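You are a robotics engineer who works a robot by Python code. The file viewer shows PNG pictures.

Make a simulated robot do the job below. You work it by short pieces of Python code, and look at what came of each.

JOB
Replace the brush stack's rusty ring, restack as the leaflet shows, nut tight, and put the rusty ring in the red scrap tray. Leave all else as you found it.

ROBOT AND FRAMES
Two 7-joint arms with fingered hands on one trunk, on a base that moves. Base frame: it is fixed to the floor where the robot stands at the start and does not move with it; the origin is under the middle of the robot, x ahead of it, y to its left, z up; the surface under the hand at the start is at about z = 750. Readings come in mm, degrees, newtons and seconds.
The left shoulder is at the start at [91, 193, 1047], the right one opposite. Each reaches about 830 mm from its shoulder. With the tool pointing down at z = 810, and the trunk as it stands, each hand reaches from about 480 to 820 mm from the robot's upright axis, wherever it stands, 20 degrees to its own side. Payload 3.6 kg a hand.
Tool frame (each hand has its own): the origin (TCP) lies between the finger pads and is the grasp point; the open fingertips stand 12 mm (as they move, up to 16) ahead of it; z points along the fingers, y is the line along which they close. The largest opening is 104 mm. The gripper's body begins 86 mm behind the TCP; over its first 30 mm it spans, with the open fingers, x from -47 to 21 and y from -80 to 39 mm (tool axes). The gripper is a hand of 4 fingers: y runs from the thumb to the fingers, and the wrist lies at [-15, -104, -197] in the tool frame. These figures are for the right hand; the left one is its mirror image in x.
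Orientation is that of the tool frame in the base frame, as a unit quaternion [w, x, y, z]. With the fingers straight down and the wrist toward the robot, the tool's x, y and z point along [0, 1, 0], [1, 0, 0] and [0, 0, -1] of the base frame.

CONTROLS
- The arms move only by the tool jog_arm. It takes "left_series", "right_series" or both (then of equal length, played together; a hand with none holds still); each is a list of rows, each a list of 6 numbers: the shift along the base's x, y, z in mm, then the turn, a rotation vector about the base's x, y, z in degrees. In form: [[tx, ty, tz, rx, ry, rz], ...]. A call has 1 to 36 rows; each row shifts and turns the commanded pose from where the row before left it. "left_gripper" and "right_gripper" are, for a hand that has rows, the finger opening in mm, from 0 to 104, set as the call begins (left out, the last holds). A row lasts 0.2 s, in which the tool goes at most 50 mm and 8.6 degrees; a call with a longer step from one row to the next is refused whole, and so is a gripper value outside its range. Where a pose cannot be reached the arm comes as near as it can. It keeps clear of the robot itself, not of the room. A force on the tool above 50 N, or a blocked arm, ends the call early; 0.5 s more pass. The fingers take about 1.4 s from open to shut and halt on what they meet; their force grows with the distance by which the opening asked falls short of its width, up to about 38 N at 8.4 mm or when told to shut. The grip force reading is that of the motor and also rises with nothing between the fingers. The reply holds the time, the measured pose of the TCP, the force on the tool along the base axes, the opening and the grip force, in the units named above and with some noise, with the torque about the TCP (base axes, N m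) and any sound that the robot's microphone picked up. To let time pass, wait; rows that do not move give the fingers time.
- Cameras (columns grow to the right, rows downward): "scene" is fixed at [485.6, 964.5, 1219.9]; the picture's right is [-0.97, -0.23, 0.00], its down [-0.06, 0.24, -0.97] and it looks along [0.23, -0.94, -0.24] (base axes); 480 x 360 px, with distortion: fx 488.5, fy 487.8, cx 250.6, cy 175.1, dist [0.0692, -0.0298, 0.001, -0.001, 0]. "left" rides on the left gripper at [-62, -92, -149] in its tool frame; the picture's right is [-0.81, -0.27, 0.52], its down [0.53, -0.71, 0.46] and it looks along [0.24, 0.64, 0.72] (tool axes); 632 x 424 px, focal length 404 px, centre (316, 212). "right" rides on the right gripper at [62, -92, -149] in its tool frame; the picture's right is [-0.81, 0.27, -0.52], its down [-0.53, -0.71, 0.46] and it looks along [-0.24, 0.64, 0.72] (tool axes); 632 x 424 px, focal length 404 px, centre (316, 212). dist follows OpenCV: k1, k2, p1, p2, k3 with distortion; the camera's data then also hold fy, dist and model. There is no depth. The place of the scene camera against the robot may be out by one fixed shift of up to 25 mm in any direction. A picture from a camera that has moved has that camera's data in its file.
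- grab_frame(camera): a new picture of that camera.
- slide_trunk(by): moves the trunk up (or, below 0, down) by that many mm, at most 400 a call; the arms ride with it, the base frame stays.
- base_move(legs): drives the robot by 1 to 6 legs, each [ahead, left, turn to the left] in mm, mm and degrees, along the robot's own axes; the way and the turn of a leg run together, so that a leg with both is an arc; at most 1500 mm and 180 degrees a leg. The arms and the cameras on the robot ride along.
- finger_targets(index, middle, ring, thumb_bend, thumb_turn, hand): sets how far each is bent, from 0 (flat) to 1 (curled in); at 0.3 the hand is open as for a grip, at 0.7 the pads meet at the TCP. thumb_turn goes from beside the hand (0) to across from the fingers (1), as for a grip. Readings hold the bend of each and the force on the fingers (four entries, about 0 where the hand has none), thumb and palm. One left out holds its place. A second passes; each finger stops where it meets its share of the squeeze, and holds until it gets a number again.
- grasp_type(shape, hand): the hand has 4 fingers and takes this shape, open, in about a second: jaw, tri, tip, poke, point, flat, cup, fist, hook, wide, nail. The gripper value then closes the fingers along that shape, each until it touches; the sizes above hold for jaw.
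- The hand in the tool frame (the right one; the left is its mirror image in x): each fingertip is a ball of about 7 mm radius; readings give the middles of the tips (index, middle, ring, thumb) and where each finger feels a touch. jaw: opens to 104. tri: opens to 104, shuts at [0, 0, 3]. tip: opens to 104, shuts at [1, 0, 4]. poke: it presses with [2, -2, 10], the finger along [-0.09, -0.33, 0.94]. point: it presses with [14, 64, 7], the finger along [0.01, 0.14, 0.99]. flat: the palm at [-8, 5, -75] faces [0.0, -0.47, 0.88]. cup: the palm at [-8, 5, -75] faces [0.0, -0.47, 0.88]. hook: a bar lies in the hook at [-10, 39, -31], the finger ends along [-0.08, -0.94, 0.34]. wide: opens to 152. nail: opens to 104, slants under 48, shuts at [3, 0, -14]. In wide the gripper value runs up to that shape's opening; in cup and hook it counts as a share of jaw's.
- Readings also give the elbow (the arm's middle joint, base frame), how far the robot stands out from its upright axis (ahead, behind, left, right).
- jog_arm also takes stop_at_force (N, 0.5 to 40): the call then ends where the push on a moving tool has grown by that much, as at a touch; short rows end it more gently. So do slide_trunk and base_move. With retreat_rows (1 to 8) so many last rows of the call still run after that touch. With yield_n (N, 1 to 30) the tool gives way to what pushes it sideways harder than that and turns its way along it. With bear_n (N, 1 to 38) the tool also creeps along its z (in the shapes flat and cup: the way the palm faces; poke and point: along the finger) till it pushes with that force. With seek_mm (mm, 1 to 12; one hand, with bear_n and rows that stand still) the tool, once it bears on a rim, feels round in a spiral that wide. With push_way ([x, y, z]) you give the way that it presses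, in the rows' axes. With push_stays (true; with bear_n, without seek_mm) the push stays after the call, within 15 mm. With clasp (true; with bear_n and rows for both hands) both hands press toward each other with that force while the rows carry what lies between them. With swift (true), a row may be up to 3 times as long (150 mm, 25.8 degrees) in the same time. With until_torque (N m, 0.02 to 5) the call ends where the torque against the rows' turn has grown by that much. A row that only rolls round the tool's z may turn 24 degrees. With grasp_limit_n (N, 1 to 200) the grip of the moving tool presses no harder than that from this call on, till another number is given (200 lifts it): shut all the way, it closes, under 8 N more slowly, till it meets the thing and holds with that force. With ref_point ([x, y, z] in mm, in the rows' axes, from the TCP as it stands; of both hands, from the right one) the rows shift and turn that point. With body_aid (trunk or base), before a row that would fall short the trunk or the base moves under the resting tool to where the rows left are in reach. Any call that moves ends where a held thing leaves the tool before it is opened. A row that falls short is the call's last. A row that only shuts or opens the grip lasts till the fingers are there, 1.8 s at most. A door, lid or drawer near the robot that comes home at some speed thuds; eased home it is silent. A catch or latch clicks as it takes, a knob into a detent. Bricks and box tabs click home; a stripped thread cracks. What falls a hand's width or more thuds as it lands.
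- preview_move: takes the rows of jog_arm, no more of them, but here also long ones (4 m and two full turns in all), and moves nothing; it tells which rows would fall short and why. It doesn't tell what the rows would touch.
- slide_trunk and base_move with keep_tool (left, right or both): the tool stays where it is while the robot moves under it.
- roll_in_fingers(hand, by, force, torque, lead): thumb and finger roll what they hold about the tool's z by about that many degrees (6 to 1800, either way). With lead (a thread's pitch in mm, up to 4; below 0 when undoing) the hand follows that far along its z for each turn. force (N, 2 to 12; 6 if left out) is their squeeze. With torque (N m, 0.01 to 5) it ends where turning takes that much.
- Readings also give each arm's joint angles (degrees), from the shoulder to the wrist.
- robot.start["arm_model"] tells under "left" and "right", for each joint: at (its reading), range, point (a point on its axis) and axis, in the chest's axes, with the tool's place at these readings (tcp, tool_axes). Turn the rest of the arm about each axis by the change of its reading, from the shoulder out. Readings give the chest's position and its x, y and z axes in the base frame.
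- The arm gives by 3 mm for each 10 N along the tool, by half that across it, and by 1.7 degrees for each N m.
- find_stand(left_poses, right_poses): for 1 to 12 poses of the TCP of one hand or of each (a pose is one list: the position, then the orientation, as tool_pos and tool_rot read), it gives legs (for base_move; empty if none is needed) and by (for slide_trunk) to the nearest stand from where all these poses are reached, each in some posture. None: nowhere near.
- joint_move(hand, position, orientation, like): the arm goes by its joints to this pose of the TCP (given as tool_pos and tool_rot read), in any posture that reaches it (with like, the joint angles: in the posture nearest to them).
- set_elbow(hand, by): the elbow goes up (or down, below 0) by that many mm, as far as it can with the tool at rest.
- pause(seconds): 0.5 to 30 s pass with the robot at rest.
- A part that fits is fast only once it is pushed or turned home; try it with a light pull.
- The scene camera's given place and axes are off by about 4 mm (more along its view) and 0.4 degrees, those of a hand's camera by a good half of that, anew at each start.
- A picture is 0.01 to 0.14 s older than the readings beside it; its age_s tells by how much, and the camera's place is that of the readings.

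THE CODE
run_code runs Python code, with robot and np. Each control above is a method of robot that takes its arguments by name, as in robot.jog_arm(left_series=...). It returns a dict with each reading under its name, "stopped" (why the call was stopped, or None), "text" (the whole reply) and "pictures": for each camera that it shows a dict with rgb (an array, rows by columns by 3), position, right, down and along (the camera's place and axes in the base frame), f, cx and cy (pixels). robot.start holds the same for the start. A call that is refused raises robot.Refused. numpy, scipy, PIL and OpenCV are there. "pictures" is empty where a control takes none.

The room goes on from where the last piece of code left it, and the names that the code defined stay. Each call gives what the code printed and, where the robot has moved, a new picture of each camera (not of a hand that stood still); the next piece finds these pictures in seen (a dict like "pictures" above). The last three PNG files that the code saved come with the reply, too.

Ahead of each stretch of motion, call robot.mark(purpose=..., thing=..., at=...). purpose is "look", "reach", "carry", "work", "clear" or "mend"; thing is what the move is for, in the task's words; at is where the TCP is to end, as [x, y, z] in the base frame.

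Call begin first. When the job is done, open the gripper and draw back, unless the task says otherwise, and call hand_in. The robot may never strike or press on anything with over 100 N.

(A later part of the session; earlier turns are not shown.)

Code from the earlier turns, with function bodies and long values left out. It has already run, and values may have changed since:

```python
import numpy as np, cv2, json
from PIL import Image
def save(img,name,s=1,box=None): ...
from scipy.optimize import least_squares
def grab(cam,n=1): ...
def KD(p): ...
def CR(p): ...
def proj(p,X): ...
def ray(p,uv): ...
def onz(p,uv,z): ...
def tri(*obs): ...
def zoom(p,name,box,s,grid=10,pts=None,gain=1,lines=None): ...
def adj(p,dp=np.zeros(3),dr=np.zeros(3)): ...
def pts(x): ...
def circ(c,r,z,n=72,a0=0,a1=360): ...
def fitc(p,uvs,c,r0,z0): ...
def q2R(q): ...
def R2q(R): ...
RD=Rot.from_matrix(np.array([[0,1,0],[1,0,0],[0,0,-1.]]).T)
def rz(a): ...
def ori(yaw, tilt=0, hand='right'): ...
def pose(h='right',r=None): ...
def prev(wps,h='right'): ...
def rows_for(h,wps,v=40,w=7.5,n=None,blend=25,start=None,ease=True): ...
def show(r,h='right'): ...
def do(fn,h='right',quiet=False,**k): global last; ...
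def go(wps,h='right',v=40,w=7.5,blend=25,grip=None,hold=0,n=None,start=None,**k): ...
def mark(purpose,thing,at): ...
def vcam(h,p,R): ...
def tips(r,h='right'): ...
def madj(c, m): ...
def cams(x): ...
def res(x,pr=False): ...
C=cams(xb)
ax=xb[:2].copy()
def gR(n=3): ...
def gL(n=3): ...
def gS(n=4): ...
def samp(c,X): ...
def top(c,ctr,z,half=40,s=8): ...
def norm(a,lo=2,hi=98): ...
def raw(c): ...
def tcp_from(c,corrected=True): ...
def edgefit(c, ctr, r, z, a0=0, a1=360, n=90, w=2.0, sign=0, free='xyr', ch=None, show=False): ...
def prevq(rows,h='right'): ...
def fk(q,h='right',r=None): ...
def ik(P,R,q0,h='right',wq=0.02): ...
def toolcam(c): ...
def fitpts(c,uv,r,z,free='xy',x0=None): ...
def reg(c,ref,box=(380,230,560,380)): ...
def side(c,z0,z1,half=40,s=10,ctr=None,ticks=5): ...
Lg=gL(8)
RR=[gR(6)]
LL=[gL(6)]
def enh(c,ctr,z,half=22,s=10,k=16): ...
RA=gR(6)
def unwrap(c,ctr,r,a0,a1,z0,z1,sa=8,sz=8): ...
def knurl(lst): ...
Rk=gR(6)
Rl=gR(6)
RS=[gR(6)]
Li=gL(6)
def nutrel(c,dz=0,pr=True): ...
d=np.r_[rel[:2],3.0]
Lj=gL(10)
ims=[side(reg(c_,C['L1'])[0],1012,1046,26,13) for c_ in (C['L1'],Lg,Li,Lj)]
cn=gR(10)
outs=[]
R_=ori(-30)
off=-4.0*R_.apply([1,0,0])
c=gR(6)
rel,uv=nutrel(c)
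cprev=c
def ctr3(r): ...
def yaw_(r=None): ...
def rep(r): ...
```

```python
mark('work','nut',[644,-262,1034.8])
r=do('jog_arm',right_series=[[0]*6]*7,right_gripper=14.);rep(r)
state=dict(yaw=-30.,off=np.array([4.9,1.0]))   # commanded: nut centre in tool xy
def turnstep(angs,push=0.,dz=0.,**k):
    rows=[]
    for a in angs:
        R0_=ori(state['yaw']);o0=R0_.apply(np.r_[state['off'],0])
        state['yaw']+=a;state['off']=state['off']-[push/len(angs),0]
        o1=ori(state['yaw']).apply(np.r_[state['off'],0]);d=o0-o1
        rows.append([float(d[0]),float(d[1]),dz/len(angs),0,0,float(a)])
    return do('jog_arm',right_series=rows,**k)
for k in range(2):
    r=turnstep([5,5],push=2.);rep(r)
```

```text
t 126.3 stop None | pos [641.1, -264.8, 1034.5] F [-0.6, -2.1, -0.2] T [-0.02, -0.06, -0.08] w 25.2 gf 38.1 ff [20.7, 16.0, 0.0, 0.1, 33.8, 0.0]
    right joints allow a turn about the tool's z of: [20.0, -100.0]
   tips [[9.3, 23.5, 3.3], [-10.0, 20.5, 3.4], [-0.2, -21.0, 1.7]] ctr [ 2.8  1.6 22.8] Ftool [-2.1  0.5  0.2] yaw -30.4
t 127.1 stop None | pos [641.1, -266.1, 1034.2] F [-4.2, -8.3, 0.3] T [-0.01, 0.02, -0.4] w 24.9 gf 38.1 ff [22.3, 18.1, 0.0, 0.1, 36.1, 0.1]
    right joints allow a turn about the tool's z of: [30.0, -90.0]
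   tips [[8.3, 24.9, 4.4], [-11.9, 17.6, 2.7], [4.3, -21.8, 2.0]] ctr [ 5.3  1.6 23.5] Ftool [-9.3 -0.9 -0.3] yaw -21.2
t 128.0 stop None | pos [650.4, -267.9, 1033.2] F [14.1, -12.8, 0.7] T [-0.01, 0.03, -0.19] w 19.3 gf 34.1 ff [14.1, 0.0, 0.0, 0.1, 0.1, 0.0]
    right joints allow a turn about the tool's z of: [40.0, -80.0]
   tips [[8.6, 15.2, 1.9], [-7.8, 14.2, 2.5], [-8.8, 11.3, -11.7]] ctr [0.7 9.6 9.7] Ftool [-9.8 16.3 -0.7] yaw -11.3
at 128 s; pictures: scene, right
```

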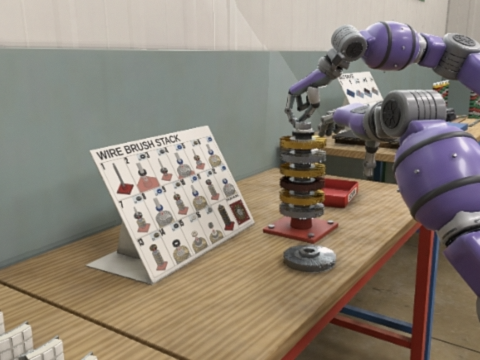

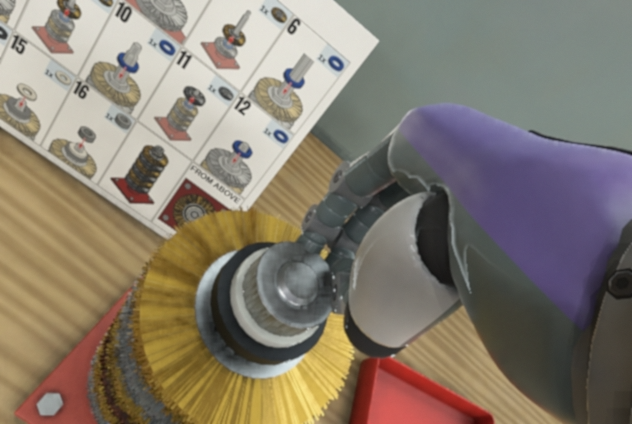

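```python
mark('mend','nut',[644,-260.5,1034.8])
r=do('jog_arm',right_series=[[0]*6]*5,right_gripper=56.)
def setstate(yaw,off,dz=0,n=4,**k):
    y0,o0=state['yaw'],state['off'].copy();rows=[];w=np.sin(np.linspace(0,np.pi,n+2)[1:-1]);w=np.r_[0,np.cumsum(w)/w.sum()]
    P=[-ori(y0+(yaw-y0)*s).apply(np.r_[o0+(np.array(off)-o0)*s,0])+[0,0,dz*s] for s in w]
    for i in range(n): rows.append([float(v) for v in P[i+1]-P[i]]+[0,0,float((yaw-y0)*(w[i+1]-w[i]))])
    state['yaw']=float(yaw);state['off']=np.array(off,float);return rows
print(state)
r=do('jog_arm',right_series=setstate(-30,[2.5,1.0]))
c=gR(8);rel,uv=nutrel(c)
knurl([('prev',cprev),('now',c)])
Lk=gL(10);ims=[side(reg(c_,C['L1'])[0],1012,1046,26,13) for c_ in (LL[0],Lk)]
Image.fromarray(np.hstack(ims)).save('l.png')
Image.fromarray(np.hstack([zoom(c_,'s.png',(235,225,350,350),6,grid=0,gain=1.2) for c_ in (cprev,c)])).save('s.png')
```

```text
t 131.1 stop None | pos [647.5, -266.2, 1035.8] F [-0.7, 0.4, 0.6] T [-0.04, 0.0, 0.0] w 56.7 gf 0.0 ff [0.0, 0.0, 0.0, 0.0, 0.0, 0.0]
    right joints allow a turn about the tool's z of: [40.0, -70.0]
{'yaw': -10.0, 'off': array([0.9, 1. ])}
t 132.3 stop None | pos [642.4, -260.6, 1034.9] F [-0.6, -0.2, 0.1] T [0.01, 0.0, 0.02] w 56.7 gf 0.0 ff [0.1, 0.0, 0.0, 0.0, 0.1, 0.0]
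    right joints allow a turn about the tool's z of: [20.0, -100.0]
nut [ 646.698 -260.426 1036.6  ] tcp [ 643.656 -261.455 1035.661] yaw -30.1 rel tool [ 2.42   2.115 -0.93 ]
at 132 s; pictures: scene, right, r.png, l.png, s.png
```

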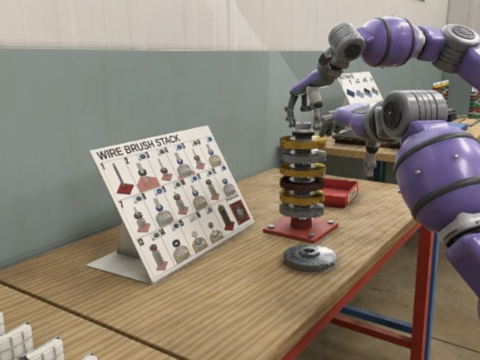

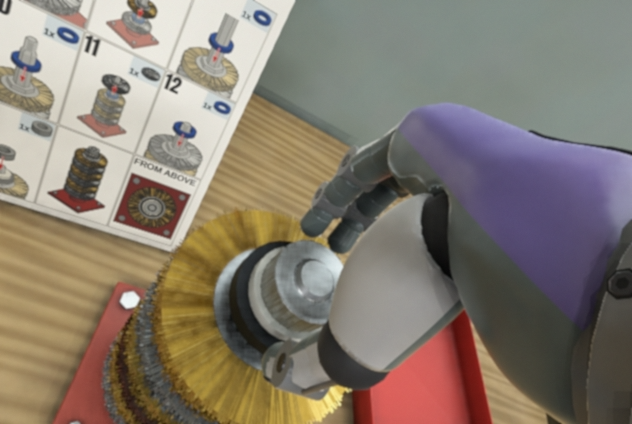

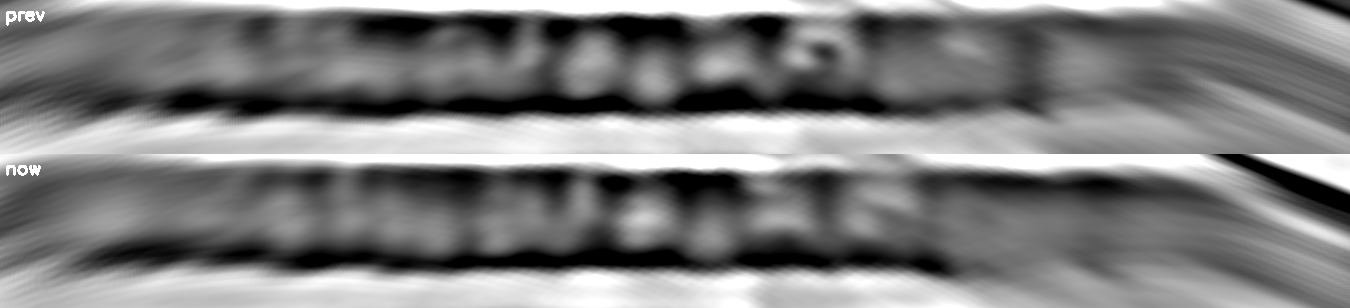

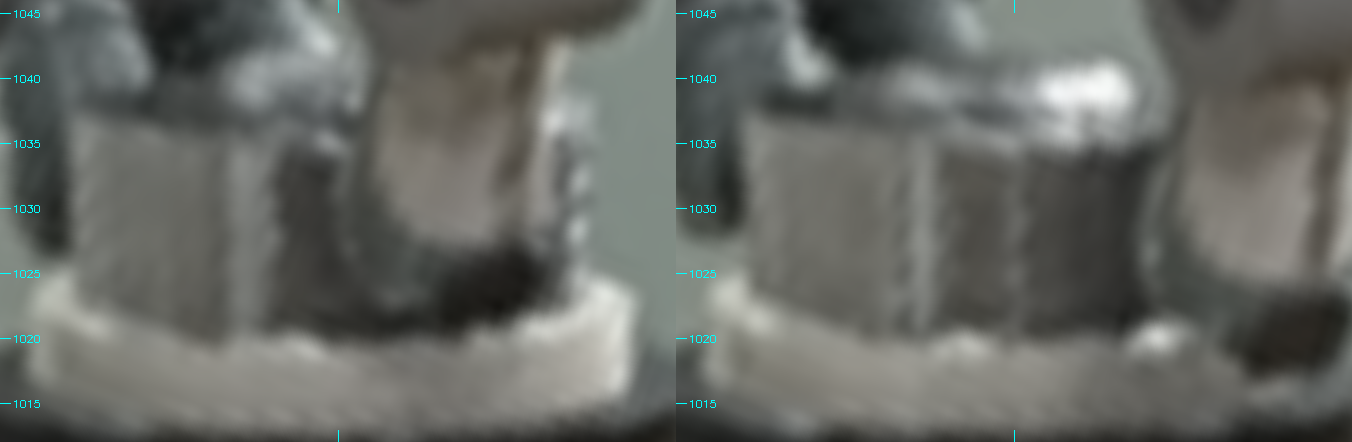

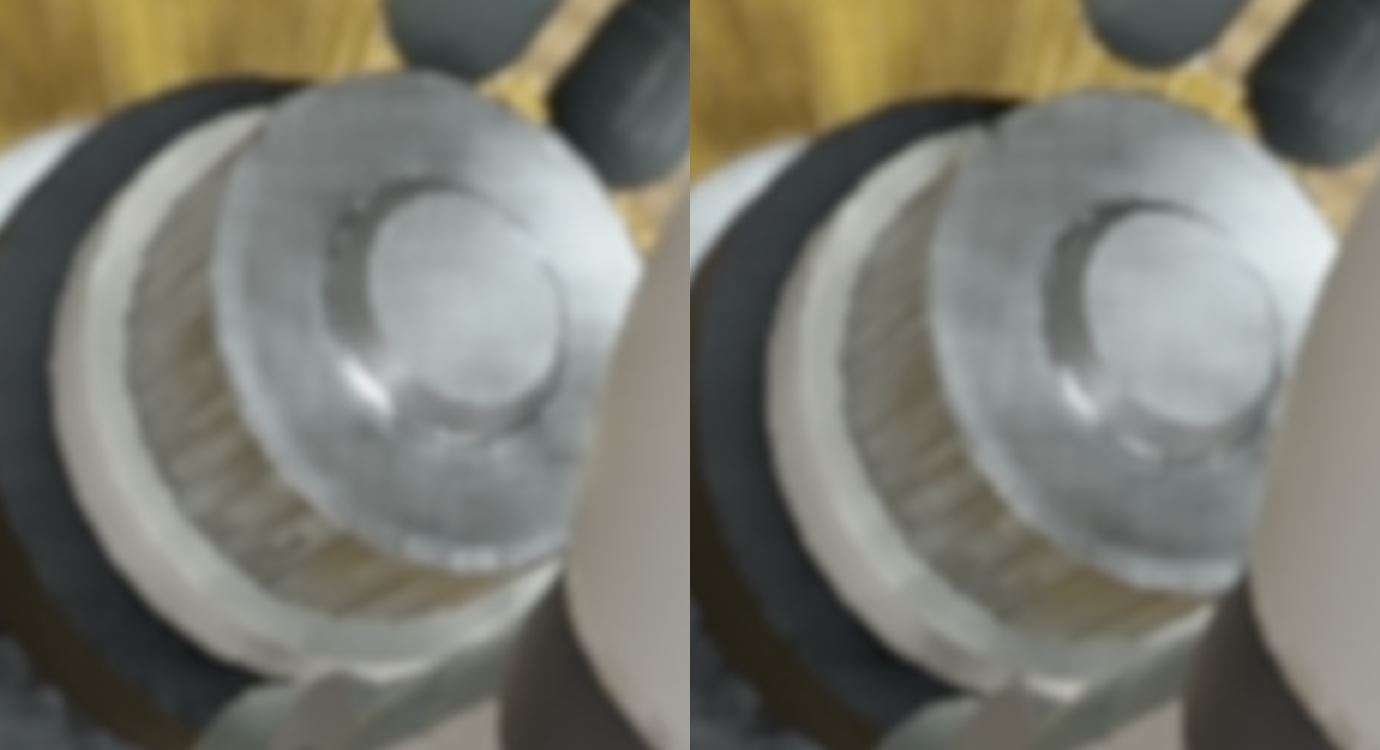

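```python
def nutctr(c,dz=0):
    p,R=tcp_from(c);a=(R*RD.inv()).as_euler('zyx',degrees=True)[0]
    # washer's outer edge (bright to dark) is the steadiest cue
    e,uv=edgefit(c,ax+[2,-.5],24,1018.9,a0=a+60,a1=a+150,w=4,sign=-1,free='xy')
    return e[:2],a
def knurl2(lst,a0=60,a1=210):
    outs=[]
    for nm,c_ in lst:
        e,a=nutctr(c_)
        u=unwrap(c_,e,19.7,a0,a1,1019,1037,9,6).mean(2)
        u=np.clip(128+(u-cv2.GaussianBlur(u,(0,0),25))*7,0,255).astype(np.uint8);u=np.ascontiguousarray(u);cv2.putText(u,nm+' %.0f'%a,(5,20),0,.6,255,2);outs.append(u);print(nm,e.round(1),end='; ')
    Image.fromarray(np.vstack(outs)).save('r.png')
knurl2([('RR0',RR[0]),('RR1',RR[1]),('RR2',RR[2]),('RR3',RR[3]),('RA',RA),('Rk',Rk),('Rl',Rl),('prev',cprev),('now',c)])
ims=[side(reg(c_,C['L1'])[0],1012,1046,26,13) for c_ in LL]
Image.fromarray(np.vstack([np.hstack(ims[:2]),np.hstack(ims[2:])])).save('l.png')
```

```text
RR0 [ 644.4 -259.8]; RR1 [ 645.8 -260.6]; RR2 [ 645.  -260.3]; RR3 [ 643.9 -260. ]; RA [ 644.1 -259.3]; Rk [ 644.4 -260.4]; Rl [ 643.8 -260.2]; prev [ 642.9 -258.9]; now [ 644.8 -260.1];
at 132 s; pictures: r.png, l.png
```

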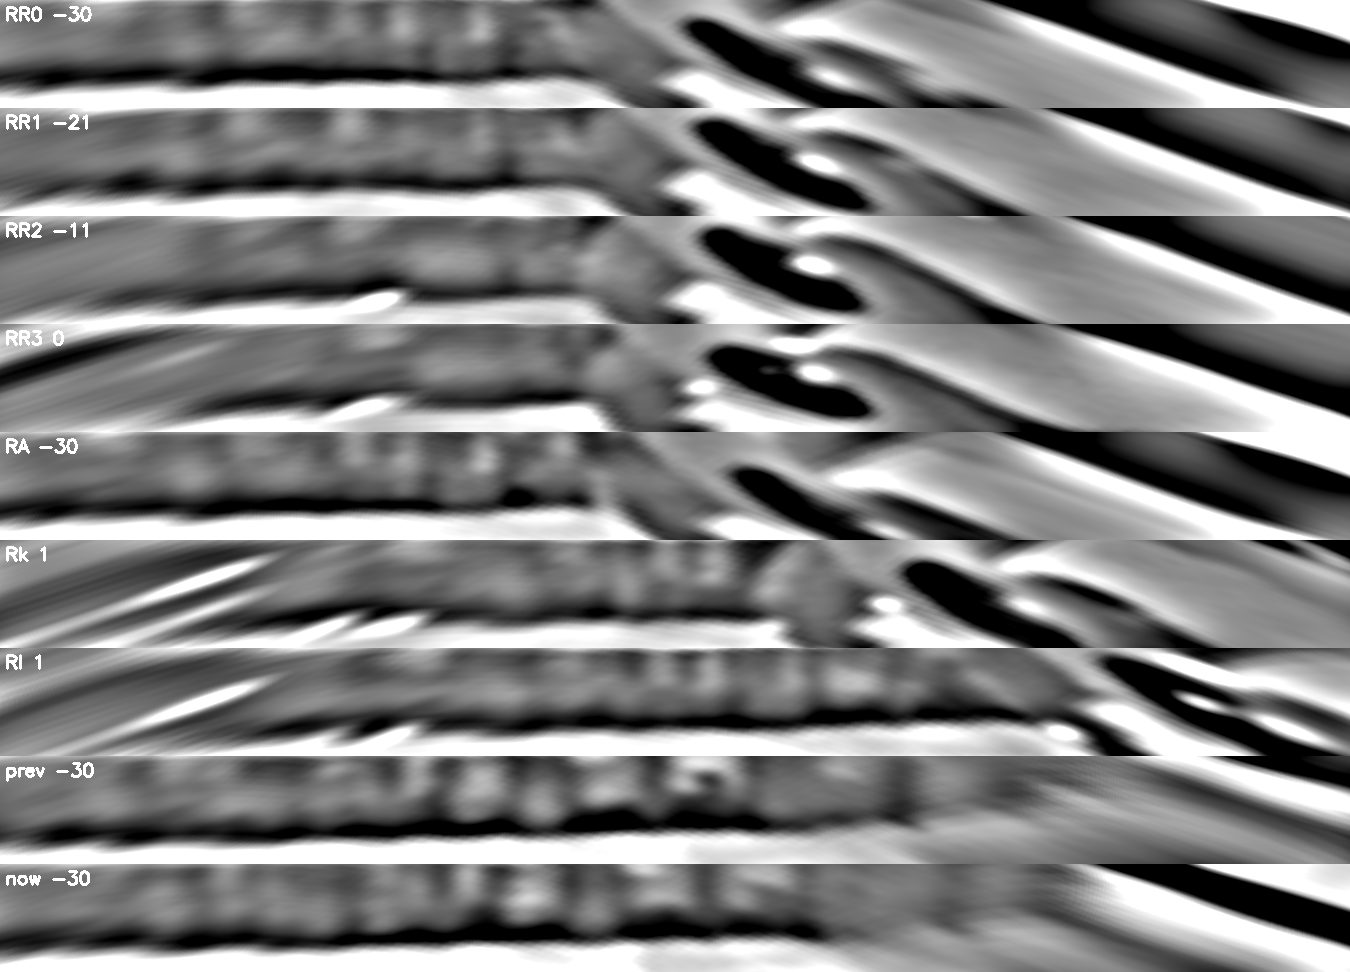

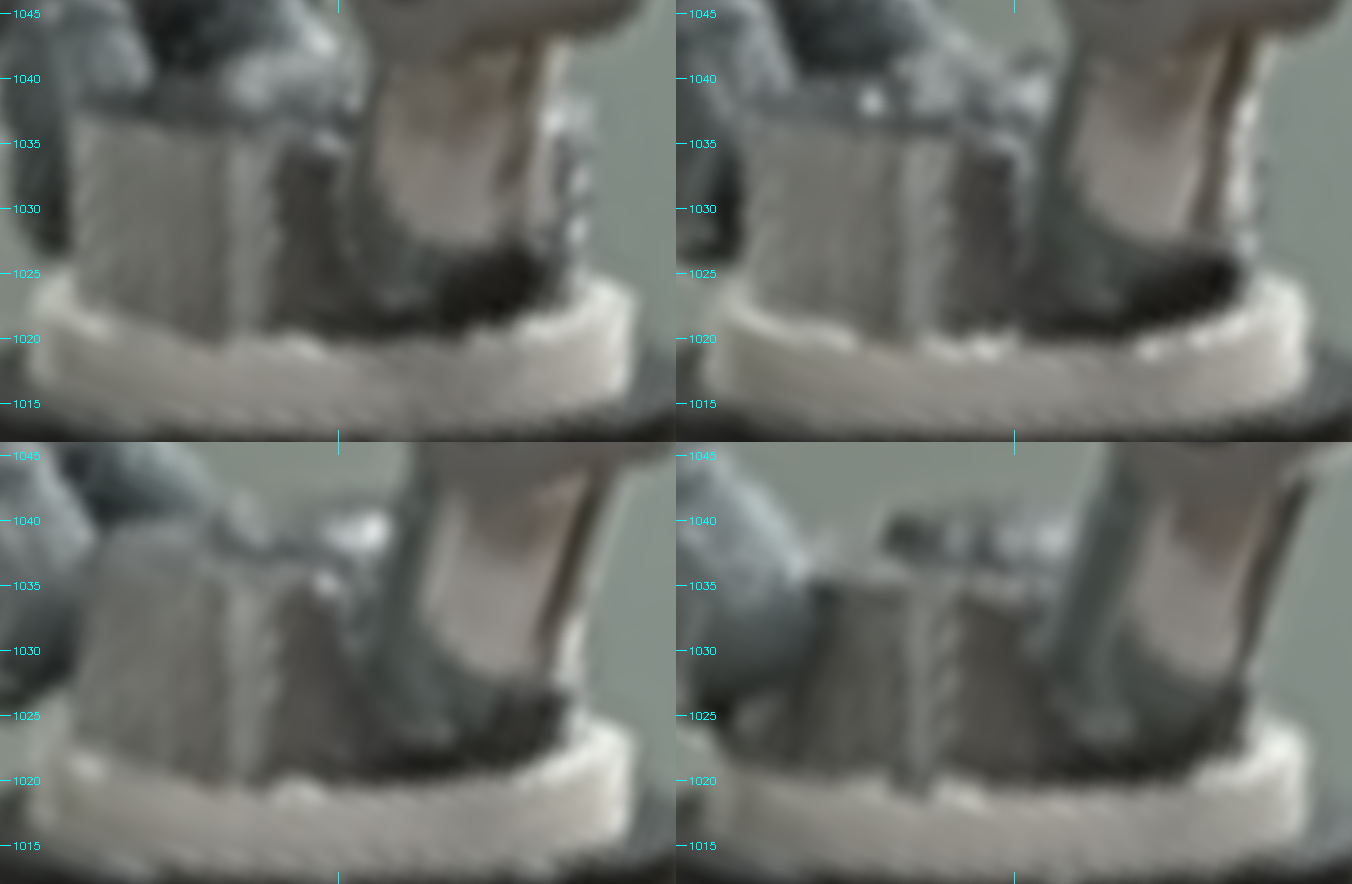

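```python
mark('work','nut',[644,-261.5,1034.5])
state['off']=np.array([2.4,1.6])
r=do('jog_arm',right_series=setstate(-30,[3.2,1.0],dz=-0.3,n=1),quiet=True)
r=do('jog_arm',right_series=[[0]*6]*7,right_gripper=14.);rep(r)
seq=[gR(4)]
for k in range(8):
    r=turnstep([3,3],push=0.);rep(r);seq.append(gR(4))
    cc=ctr3(r);e=r['right_fingertips'][3][0]-cc[0]
    if e>8 or e<-3.5 or cc[0]>7 or cc[0]<-3: break
knurl2([(str(i),c_) for i,c_ in enumerate(seq)],70,220)
```

```text
t 134.7 stop None | pos [643.4, -263.4, 1034.2] F [-0.6, -4.2, 0.7] T [-0.05, -0.14, 0.07] w 24.6 gf 38.0 ff [21.9, 17.0, 0.0, 0.0, 35.3, 0.0]
    right joints allow a turn about the tool's z of: [20.0, -100.0]
   tips [[9.1, 22.6, 3.7], [-10.3, 20.1, 3.3], [-0.8, -22.4, 3.5]] ctr [ 2.1  0.6 23.1] Ftool [-3.9  1.6 -0.7] yaw -30.1
t 135.6 stop None | pos [642.6, -267.1, 1034.7] F [-2.2, -5.8, 0.5] T [-0.09, -0.06, -0.09] w 24.0 gf 37.6 ff [22.1, 21.5, 0.1, 0.0, 35.5, 0.1]
    right joints allow a turn about the tool's z of: [30.0, -90.0]
   tips [[9.1, 22.6, 3.7], [-10.1, 19.5, 2.9], [2.1, -23.6, 3.6]] ctr [ 2.9 -0.1 23.5] Ftool [-6.2  0.4 -0.5] yaw -24.7
t 136.4 stop None | pos [643.0, -267.2, 1034.5] F [-2.4, -6.7, 2.4] T [-0.03, -0.05, -0.16] w 24.0 gf 37.4 ff [22.0, 19.4, 0.0, 0.0, 35.0, 0.0]
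    right joints allow a turn about the tool's z of: [30.0, -90.0]
   tips [[8.0, 23.3, 4.0], [-10.2, 18.0, 3.0], [5.9, -23.1, 3.2]] ctr [ 4.9  0.2 23.3] Ftool [-7.1 -0.1 -2.4] yaw -19.0
t 137.3 stop None | pos [643.8, -268.4, 1034.8] F [-2.2, -8.3, 0.4] T [-0.11, -0.11, -0.5] w 23.7 gf 38.4 ff [22.9, 20.6, 0.0, 0.1, 37.2, 0.0]
    right joints allow a turn about the tool's z of: [40.0, -80.0]
   tips [[7.7, 23.6, 3.3], [-10.2, 18.0, 3.0], [5.9, -23.1, 3.2]] ctr [ 5.2  0.3 23.4] Ftool [-8.6 -0.3 -0.4] yaw -13.2
t 138.4 stop None | pos [650.5, -268.6, 1034.1] F [21.5, -4.5, -1.4] T [0.09, -0.01, -0.04] w 18.9 gf 34.5 ff [15.2, 12.9, 0.0, 0.0, 0.1, 0.1]
    right joints allow a turn about the tool's z of: [50.0, -70.0]
   tips [[8.8, 18.5, 3.2], [-7.9, 14.8, 1.9], [-11.8, 10.5, -11.3]] ctr [ 4.1 -0.  19.1] Ftool [-2.  21.9  1.6] yaw -6.6
0 [ 644.5 -259.2]; 1 [ 644.4 -261.4]; 2 [ 645.3 -260.7]; 3 [ 643.6 -261.5]; 4 [ 643.9 -259.6];
at 138 s; pictures: scene, right, r.png
```

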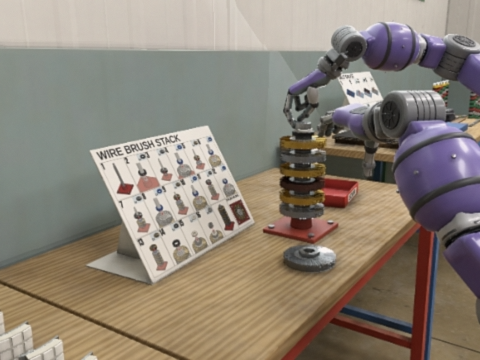

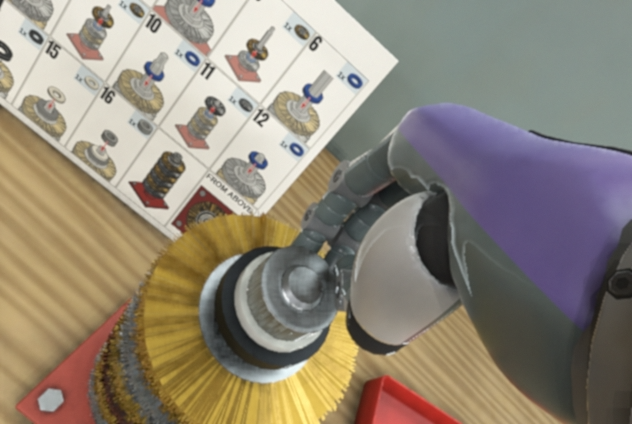

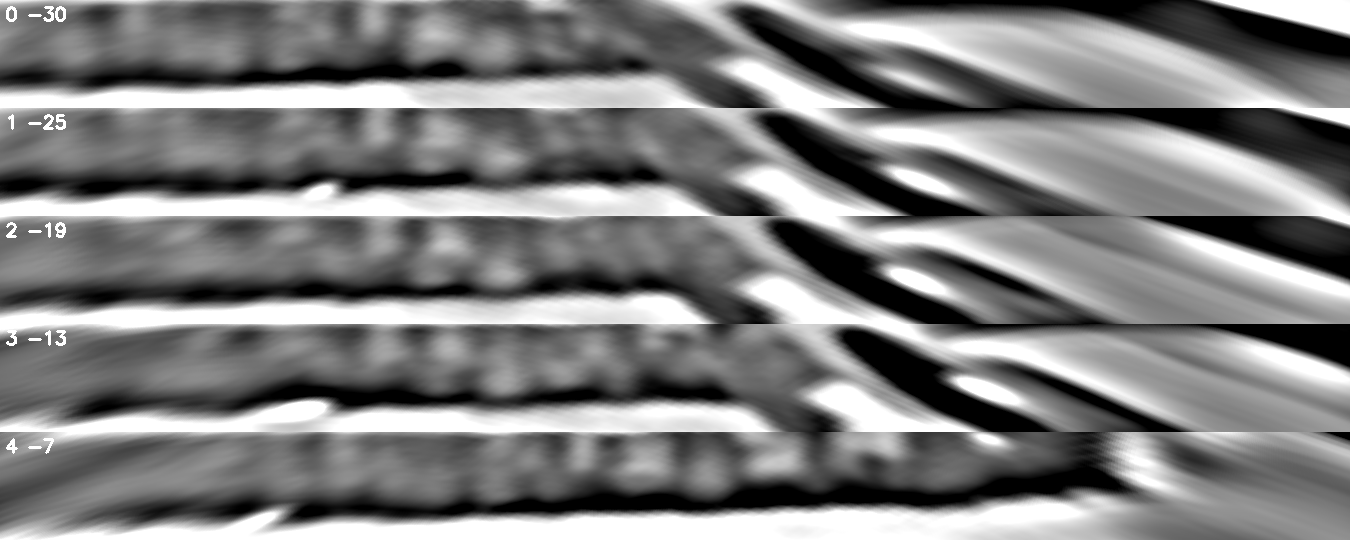

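```python
mark('mend','nut',[644,-260.5,1034.5])
r=do('jog_arm',right_series=[[0]*6]*5,right_gripper=54.,quiet=True)
r=do('jog_arm',right_series=setstate(-35,[1.2,1.0]),quiet=True)
mark('work','nut',[644,-260.5,1034.5])
r=do('jog_arm',right_series=[[0]*6]*7,right_gripper=16.);rep(r)
seq=[gR(4)];push=0
for k in range(9):
    r=turnstep([5,5],push=push);rep(r);seq.append(gR(4))
    cc=ctr3(r);e=r['right_fingertips'][3][0]-cc[0]
    push=float(np.clip((cc[0]-1.5)*0.7,-2.5,2.5))
    if e>13 or e<-5 or cc[0]>7 or cc[0]<-6 or cc[2]<21: break
knurl2([(str(i),c_) for i,c_ in enumerate(seq)],70,220)
```

```text
t 145.5 stop None | pos [644.6, -261.4, 1034.1] F [0.6, -1.4, 0.6] T [-0.11, -0.14, 0.11] w 24.7 gf 38.0 ff [19.3, 17.0, 0.0, 0.0, 35.8, 0.1]
    right joints allow a turn about the tool's z of: [20.0, -100.0]
   tips [[9.4, 21.6, 3.5], [-9.3, 24.9, 4.5], [-0.9, -23.1, 3.0]] ctr [-3.9  1.1 24.4] Ftool [-0.8  1.3 -0.6] yaw -35.1
t 146.4 stop None | pos [643.2, -263.4, 1035.2] F [-2.0, -4.6, 0.0] T [-0.15, -0.08, -0.09] w 24.4 gf 37.7 ff [20.7, 18.1, 0.1, 0.1, 35.1, 0.0]
    right joints allow a turn about the tool's z of: [30.0, -90.0]
   tips [[8.5, 22.6, 3.6], [-10.0, 21.5, 4.1], [5.2, -23.5, 2.5]] ctr [ 0.6  0.  24. ] Ftool [-5.   0.2 -0. ] yaw -25.4
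t 147.2 stop None | pos [643.5, -263.2, 1035.3] F [1.5, -2.7, 0.6] T [-0.11, -0.15, -0.19] w 24.2 gf 37.3 ff [20.8, 18.5, 0.0, 0.0, 34.2, 0.1]
    right joints allow a turn about the tool's z of: [40.0, -80.0]
   tips [[8.5, 22.6, 3.6], [-10.0, 21.5, 4.1], [2.5, -22.6, 3.4]] ctr [ 0.5  0.7 23.3] Ftool [-2.2  2.2 -0.6] yaw -15.5
t 148.0 stop None | pos [644.8, -265.2, 1034.6] F [0.1, 0.2, -0.8] T [-0.1, -0.19, -0.13] w 24.2 gf 36.8 ff [18.7, 20.2, 0.0, 0.0, 34.8, 0.1]
    right joints allow a turn about the tool's z of: [50.0, -70.0]
   tips [[9.1, 22.1, 3.7], [-10.3, 22.8, 3.3], [1.3, -22.7, 3.4]] ctr [-1.4  0.8 23.7] Ftool [0.2 0.1 0.8] yaw -5.4
t 148.7 stop None | pos [645.3, -265.2, 1034.6] F [-1.0, 2.0, 0.3] T [-0.04, -0.19, -0.06] w 24.1 gf 36.6 ff [18.0, 19.3, 0.1, 0.0, 35.4, 0.0]
    right joints allow a turn about the tool's z of: [60.0, -60.0]
   tips [[9.1, 22.1, 3.7], [-10.3, 22.8, 3.3], [0.3, -22.3, 2.6]] ctr [-1.4  1.1 23.5] Ftool [ 2.1 -0.8 -0.3] yaw 4.8
t 149.5 stop None | pos [645.3, -264.6, 1034.7] F [-4.3, 5.0, -0.4] T [0.0, -0.14, -0.12] w 24.0 gf 37.2 ff [18.3, 17.1, 0.0, 0.1, 34.6, 0.0]
    right joints allow a turn about the tool's z of: [70.0, -50.0]
   tips [[9.1, 22.1, 3.7], [-10.2, 21.7, 3.6], [-2.1, -22.6, 2.8]] ctr [-0.1  0.7 23.3] Ftool [ 5.9 -2.9  0.4] yaw 14.5
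t 150.2 stop None | pos [647.4, -265.7, 1035.0] F [-2.8, 5.7, 0.3] T [0.02, -0.16, -0.1] w 24.2 gf 36.1 ff [18.7, 17.9, 0.0, 0.0, 33.7, 0.1]
    right joints allow a turn about the tool's z of: [80.0, -40.0]
   tips [[9.1, 22.1, 3.7], [-8.3, 21.7, 3.9], [-1.4, -23.0, 3.3]] ctr [ 0.9  0.2 23.4] Ftool [ 6.3 -0.2 -0.3] yaw 24.7
t 151.0 stop None | pos [648.3, -265.1, 1034.2] F [-4.3, 5.1, 0.0] T [0.06, -0.11, -0.06] w 24.2 gf 35.7 ff [18.7, 16.7, 0.1, 0.0, 33.1, 0.0]
    right joints allow a turn about the tool's z of: [90.0, -30.0]
   tips [[10.2, 21.5, 4.0], [-8.3, 21.7, 3.9], [-1.4, -23.0, 3.3]] ctr [ 0.7  0.2 23.3] Ftool [ 6.6 -0.6  0. ] yaw 34.6
t 151.8 stop None | pos [649.6, -264.3, 1034.3] F [-7.1, 4.4, 0.5] T [0.12, -0.04, -0.04] w 23.9 gf 35.2 ff [18.8, 15.8, 0.1, 0.0, 33.1, 0.1]
    right joints allow a turn about the tool's z of: [100.0, -20.0]
   tips [[9.8, 23.6, 4.4], [-8.7, 21.4, 3.3], [0.5, -22.3, 2.6]] ctr [ 3.1  1.1 23.5] Ftool [ 8.1 -1.9 -0.5] yaw 45.0
t 152.6 stop None | pos [649.5, -264.8, 1035.2] F [-2.7, 3.0, 0.4] T [0.05, 0.0, -0.02] w 23.9 gf 35.7 ff [20.1, 13.5, 0.1, 0.1, 31.2, 0.1]
    right joints allow a turn about the tool's z of: [110.0, -10.0]
   tips [[9.8, 23.6, 4.4], [-11.4, 18.8, 3.2], [-1.1, -23.7, 3.2]] ctr [ 4.   0.  24.3] Ftool [ 3.9  0.9 -0.4] yaw 55.0
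0 [ 644.7 -259. ]; 1 [ 643.7 -260.3]; 2 [ 644.9 -260. ]; 3 [ 644.  -260.1]; 4 [ 642.9 -261.3]; 5 [ 643. -262.]; 6 [ 643.1 -262.3]; 7 [ 644.4 -261.7]; 8 [ 643.2 -261.9]; 9 [ 644.1 -261.9];
at 153 s; pictures: scene, right, r.png
```

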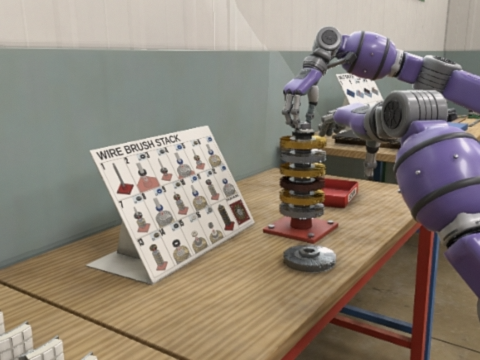

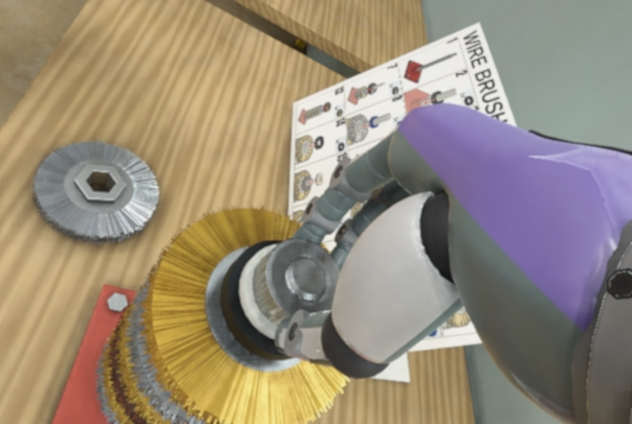

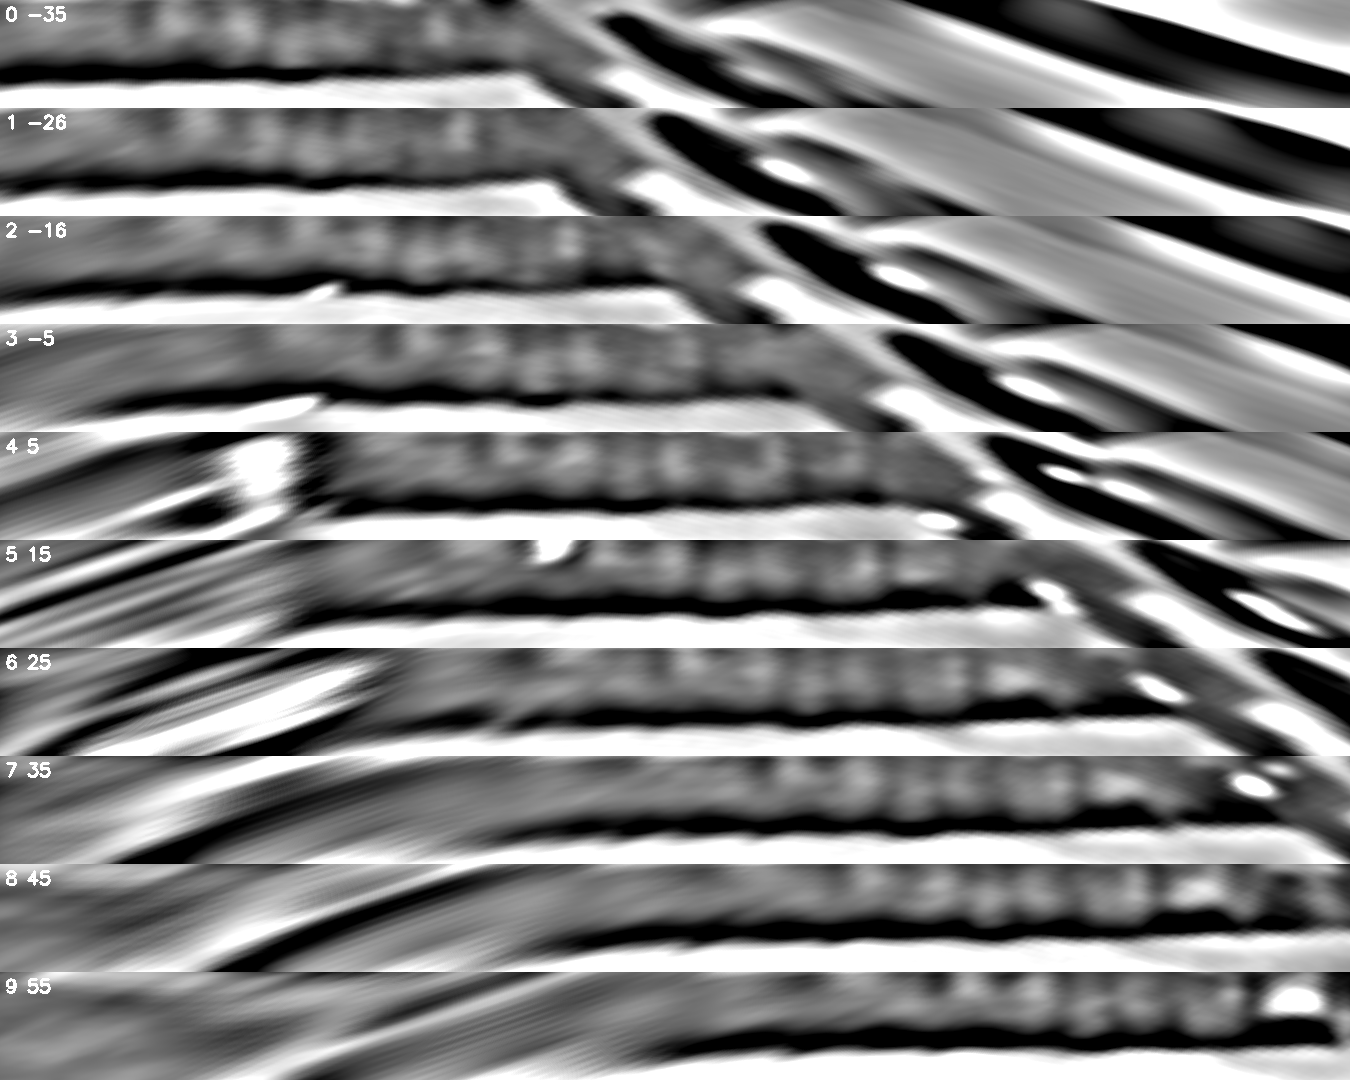

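```python
print(state)
mark('work','nut',[644,-260.5,1037])
def stroke(y0,y1,dz,ask=26.,op=47.,off=(0.5,0.8),back_dz=0,**k):
    r=do('jog_arm',right_series=[[0]*6]+setstate(y0,off,dz=back_dz,n=7),right_gripper=op,quiet=True)
    r=do('jog_arm',right_series=[[0]*6]+setstate(y1,off,dz=dz,n=7),right_gripper=ask,**k);rep(r);return r
for k in range(3):
    r=stroke(-40,60,0.7)
    if np.hypot(*r['right_force'][:2])>9 or abs(ctr3(r)[0])>6: break
Lk=gL(8);ims=[side(reg(c_,C['L1'])[0],1005,1055,30,11) for c_ in (C['L1'],Lk)]
Image.fromarray(np.hstack(ims)).save('l.png')
```

```text
{'yaw': 55.0, 'off': array([7.543, 1.   ])}
Traceback (most recent call last):
  File "code50", line 8, in <module>
    r=stroke(-40,60,0.7)
  File "code50", line 5, in stroke
    r=do('jog_arm',right_series=[[0]*6]+setstate(y0,off,dz=back_dz,n=7),right_gripper=op,quiet=True)
  File "code6", line 41, in do
    r=getattr(robot,fn)(**k); last=r
Refused: row 4 steps farther than a row can; nothing moved
at 153 s; pictures: scene
```

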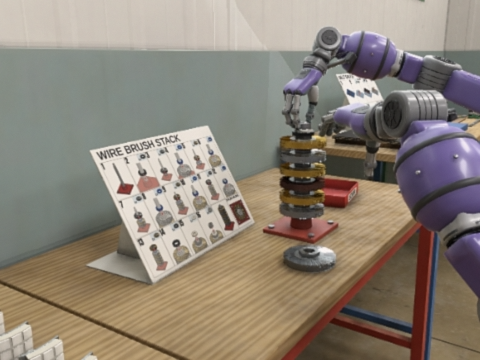

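```python
state.update(yaw=55.,off=np.array([7.543,1.]))
def rolls(y1,dz=0,n=7):
    y0=state['yaw'];w=np.sin(np.linspace(0,np.pi,n+2)[1:-1]);w=w/w.sum();rows=[]
    for s in w:
        a=(y1-y0)*s;d=ori(state['yaw']).apply(np.r_[state['off'],0])-ori(state['yaw']+a).apply(np.r_[state['off'],0])
        state['yaw']+=a;rows.append([float(d[0]),float(d[1]),float(dz*s),0,0,float(a)])
    return rows
def stroke(y0,y1,dz,ask=26.,op=47.,off=None,back_dz=0,**k):
    pre=[[0]*6]
    if off is not None: pre+=setstate(state['yaw'],off,n=1)
    r=do('jog_arm',right_series=pre+rolls(y0,back_dz),right_gripper=op,quiet=True)
    r=do('jog_arm',right_series=[[0]*6]+rolls(y1,dz),right_gripper=ask,**k);rep(r);return r
for k in range(3):
    r=stroke(-40,60,0.7,off=(0.5,0.8) if k==0 else None)
    if np.hypot(*r['right_force'][:2])>9 or abs(ctr3(r)[0])>6: break
Lk=gL(8);ims=[side(reg(c_,C['L1'])[0],1005,1055,30,11) for c_ in (C['L1'],Lk)]
Image.fromarray(np.hstack(ims)).save('l.png')
```

```text
t 158.9 stop None | pos [644.8, -261.4, 1036.0] F [-4.3, -2.7, -0.1] T [-0.07, 0.04, -0.01] w 29.3 gf 19.8 ff [10.2, 10.9, 0.0, 0.0, 22.5, 0.1]
    right joints allow a turn about the tool's z of: [110.0, -10.0]
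   tips [[9.5, 22.3, 3.2], [-9.3, 22.6, 3.9], [-0.3, -24.6, 3.2]] ctr [-0.3 -0.1 24.5] Ftool [ 2.4 -4.5  0.1] yaw 60.0
t 165.4 stop None | pos [644.9, -261.6, 1035.8] F [-2.2, -1.8, -0.7] T [-0.1, 0.04, 0.0] w 29.5 gf 15.7 ff [8.4, 7.2, 0.0, 0.1, 17.7, 0.0]
    right joints allow a turn about the tool's z of: [110.0, -10.0]
   tips [[9.0, 21.9, 3.7], [-9.2, 22.8, 3.6], [1.2, -24.0, 2.5]] ctr [-1.2  0.  24.1] Ftool [ 1.  -2.7  0.7] yaw 60.0
t 170.7 stop None | pos [645.2, -261.3, 1036.7] F [-6.6, 0.3, 0.2] T [0.0, 0.03, -0.01] w 29.1 gf 16.8 ff [9.4, 9.4, 0.0, 0.0, 19.2, 0.0]
    right joints allow a turn about the tool's z of: [110.0, -10.0]
   tips [[9.2, 21.8, 4.8], [-9.8, 22.0, 3.7], [0.3, -22.6, 3.6]] ctr [-0.5  0.7 23.3] Ftool [ 5.9 -3.1 -0.2] yaw 59.9
at 171 s; pictures: scene, right, l.png
```

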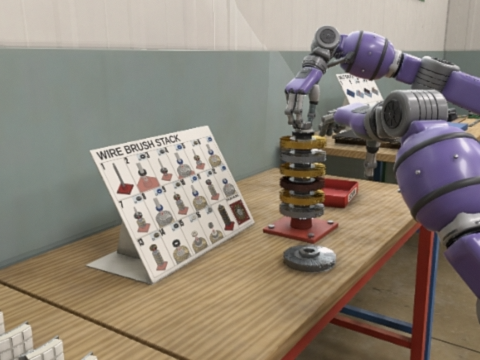

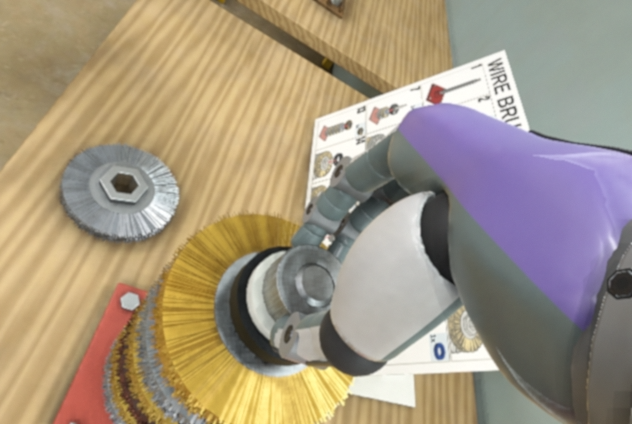

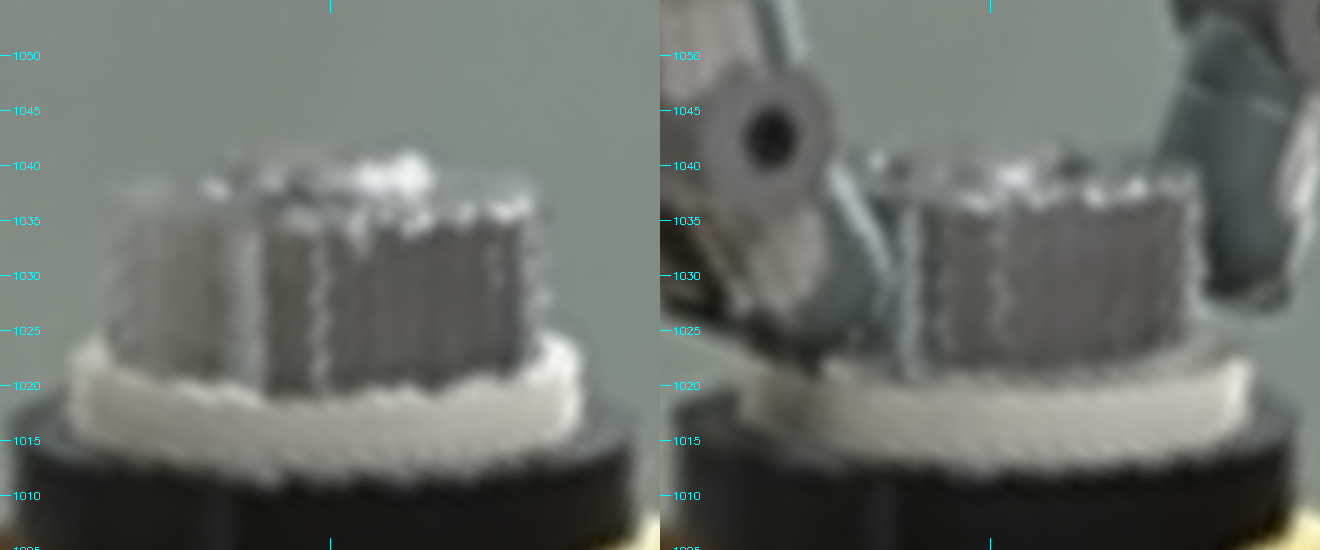

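```python
total=430
def nut_top_L(n=4):
    q,W=reg(gL(n),C['L1']);return q
log=[];pull=2.5;first=True
for k in range(6):
    r=stroke(-40,60,0.55+pull,back_dz=0 if first else -pull);first=False;total+=100
    log.append(nut_top_L())
    if np.hypot(*r['right_force'][:2])>10 or abs(ctr3(r)[0])>6 or r['right_force'][2]>-2.2: break
ims=[side(q,1010,1060,30,8) for q in log]
while len(ims)<6: ims.append(ims[-1]*0)
Image.fromarray(np.vstack([np.hstack(ims[:3]),np.hstack(ims[3:])])).save('l.png');print(total)
```

```text
t 176.6 stop None | pos [645.2, -261.5, 1037.3] F [-6.1, 1.1, -5.4] T [-0.02, 0.02, -0.03] w 29.6 gf 17.5 ff [8.2, 9.1, 0.0, 0.1, 18.2, 0.1]
    right joints allow a turn about the tool's z of: [110.0, 0.0]
   tips [[9.1, 23.3, 4.0], [-7.5, 22.8, 4.2], [1.9, -24.4, 2.9]] ctr [ 1.5  0.1 24.5] Ftool [ 5.8 -2.1  5.4] yaw 60.0
t 182.8 stop None | pos [645.5, -262.3, 1038.0] F [-4.6, -1.0, -4.7] T [-0.05, 0.02, -0.05] w 29.8 gf 17.9 ff [7.9, 9.3, 0.0, 0.1, 20.3, 0.1]
    right joints allow a turn about the tool's z of: [110.0, 0.0]
   tips [[8.7, 21.5, 4.7], [-9.4, 23.0, 3.7], [1.6, -23.0, 3.0]] ctr [-2.2  0.4 23.7] Ftool [ 3.5 -3.2  4.7] yaw 59.7
t 189.0 stop None | pos [645.0, -261.6, 1037.5] F [-3.6, -0.9, -3.2] T [0.03, -0.03, -0.02] w 27.2 gf 16.2 ff [10.5, 11.3, 0.1, 0.0, 23.0, 0.0]
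    right joints allow a turn about the tool's z of: [110.0, -10.0]
   tips [[9.6, 22.7, 3.9], [-8.9, 22.7, 3.3], [2.1, -22.9, 3.0]] ctr [ 0.3  0.8 23.8] Ftool [ 2.7 -2.6  3.2] yaw 60.0
t 195.5 stop None | pos [646.7, -261.7, 1038.4] F [-1.0, -1.8, -2.4] T [-0.05, 0.0, -0.02] w 27.8 gf 12.7 ff [7.8, 6.4, 0.0, 0.1, 15.7, 0.1]
    right joints allow a turn about the tool's z of: [110.0, 0.0]
   tips [[8.6, 22.0, 3.5], [-9.1, 22.2, 4.3], [0.9, -24.9, 3.6]] ctr [-0.5 -0.6 24.4] Ftool [-0.1 -2.1  2.4] yaw 59.8
t 201.2 stop None | pos [646.1, -260.1, 1038.0] F [-1.1, -1.1, -4.1] T [-0.07, 0.02, -0.06] w 29.1 gf 11.8 ff [4.7, 4.8, 0.0, 0.0, 11.4, 0.1]
    right joints allow a turn about the tool's z of: [110.0, 0.0]
   tips [[9.2, 22.1, 3.9], [-8.7, 22.8, 4.4], [0.3, -24.6, 2.7]] ctr [-0.6 -0.2 24.4] Ftool [ 0.4 -1.5  4.1] yaw 59.7
t 207.7 stop None | pos [645.1, -260.1, 1037.9] F [-0.4, -3.7, -3.3] T [-0.06, 0.03, -0.04] w 28.4 gf 13.9 ff [8.3, 9.2, 0.0, 0.0, 17.8, 0.1]
    right joints allow a turn about the tool's z of: [110.0, 0.0]
   tips [[9.0, 22.1, 3.8], [-8.5, 21.9, 4.1], [0.1, -24.0, 2.8]] ctr [ 0.5 -0.2 23.8] Ftool [-1.5 -3.4  3.3] yaw 60.1
1030
at 208 s; pictures: scene, l.png
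```

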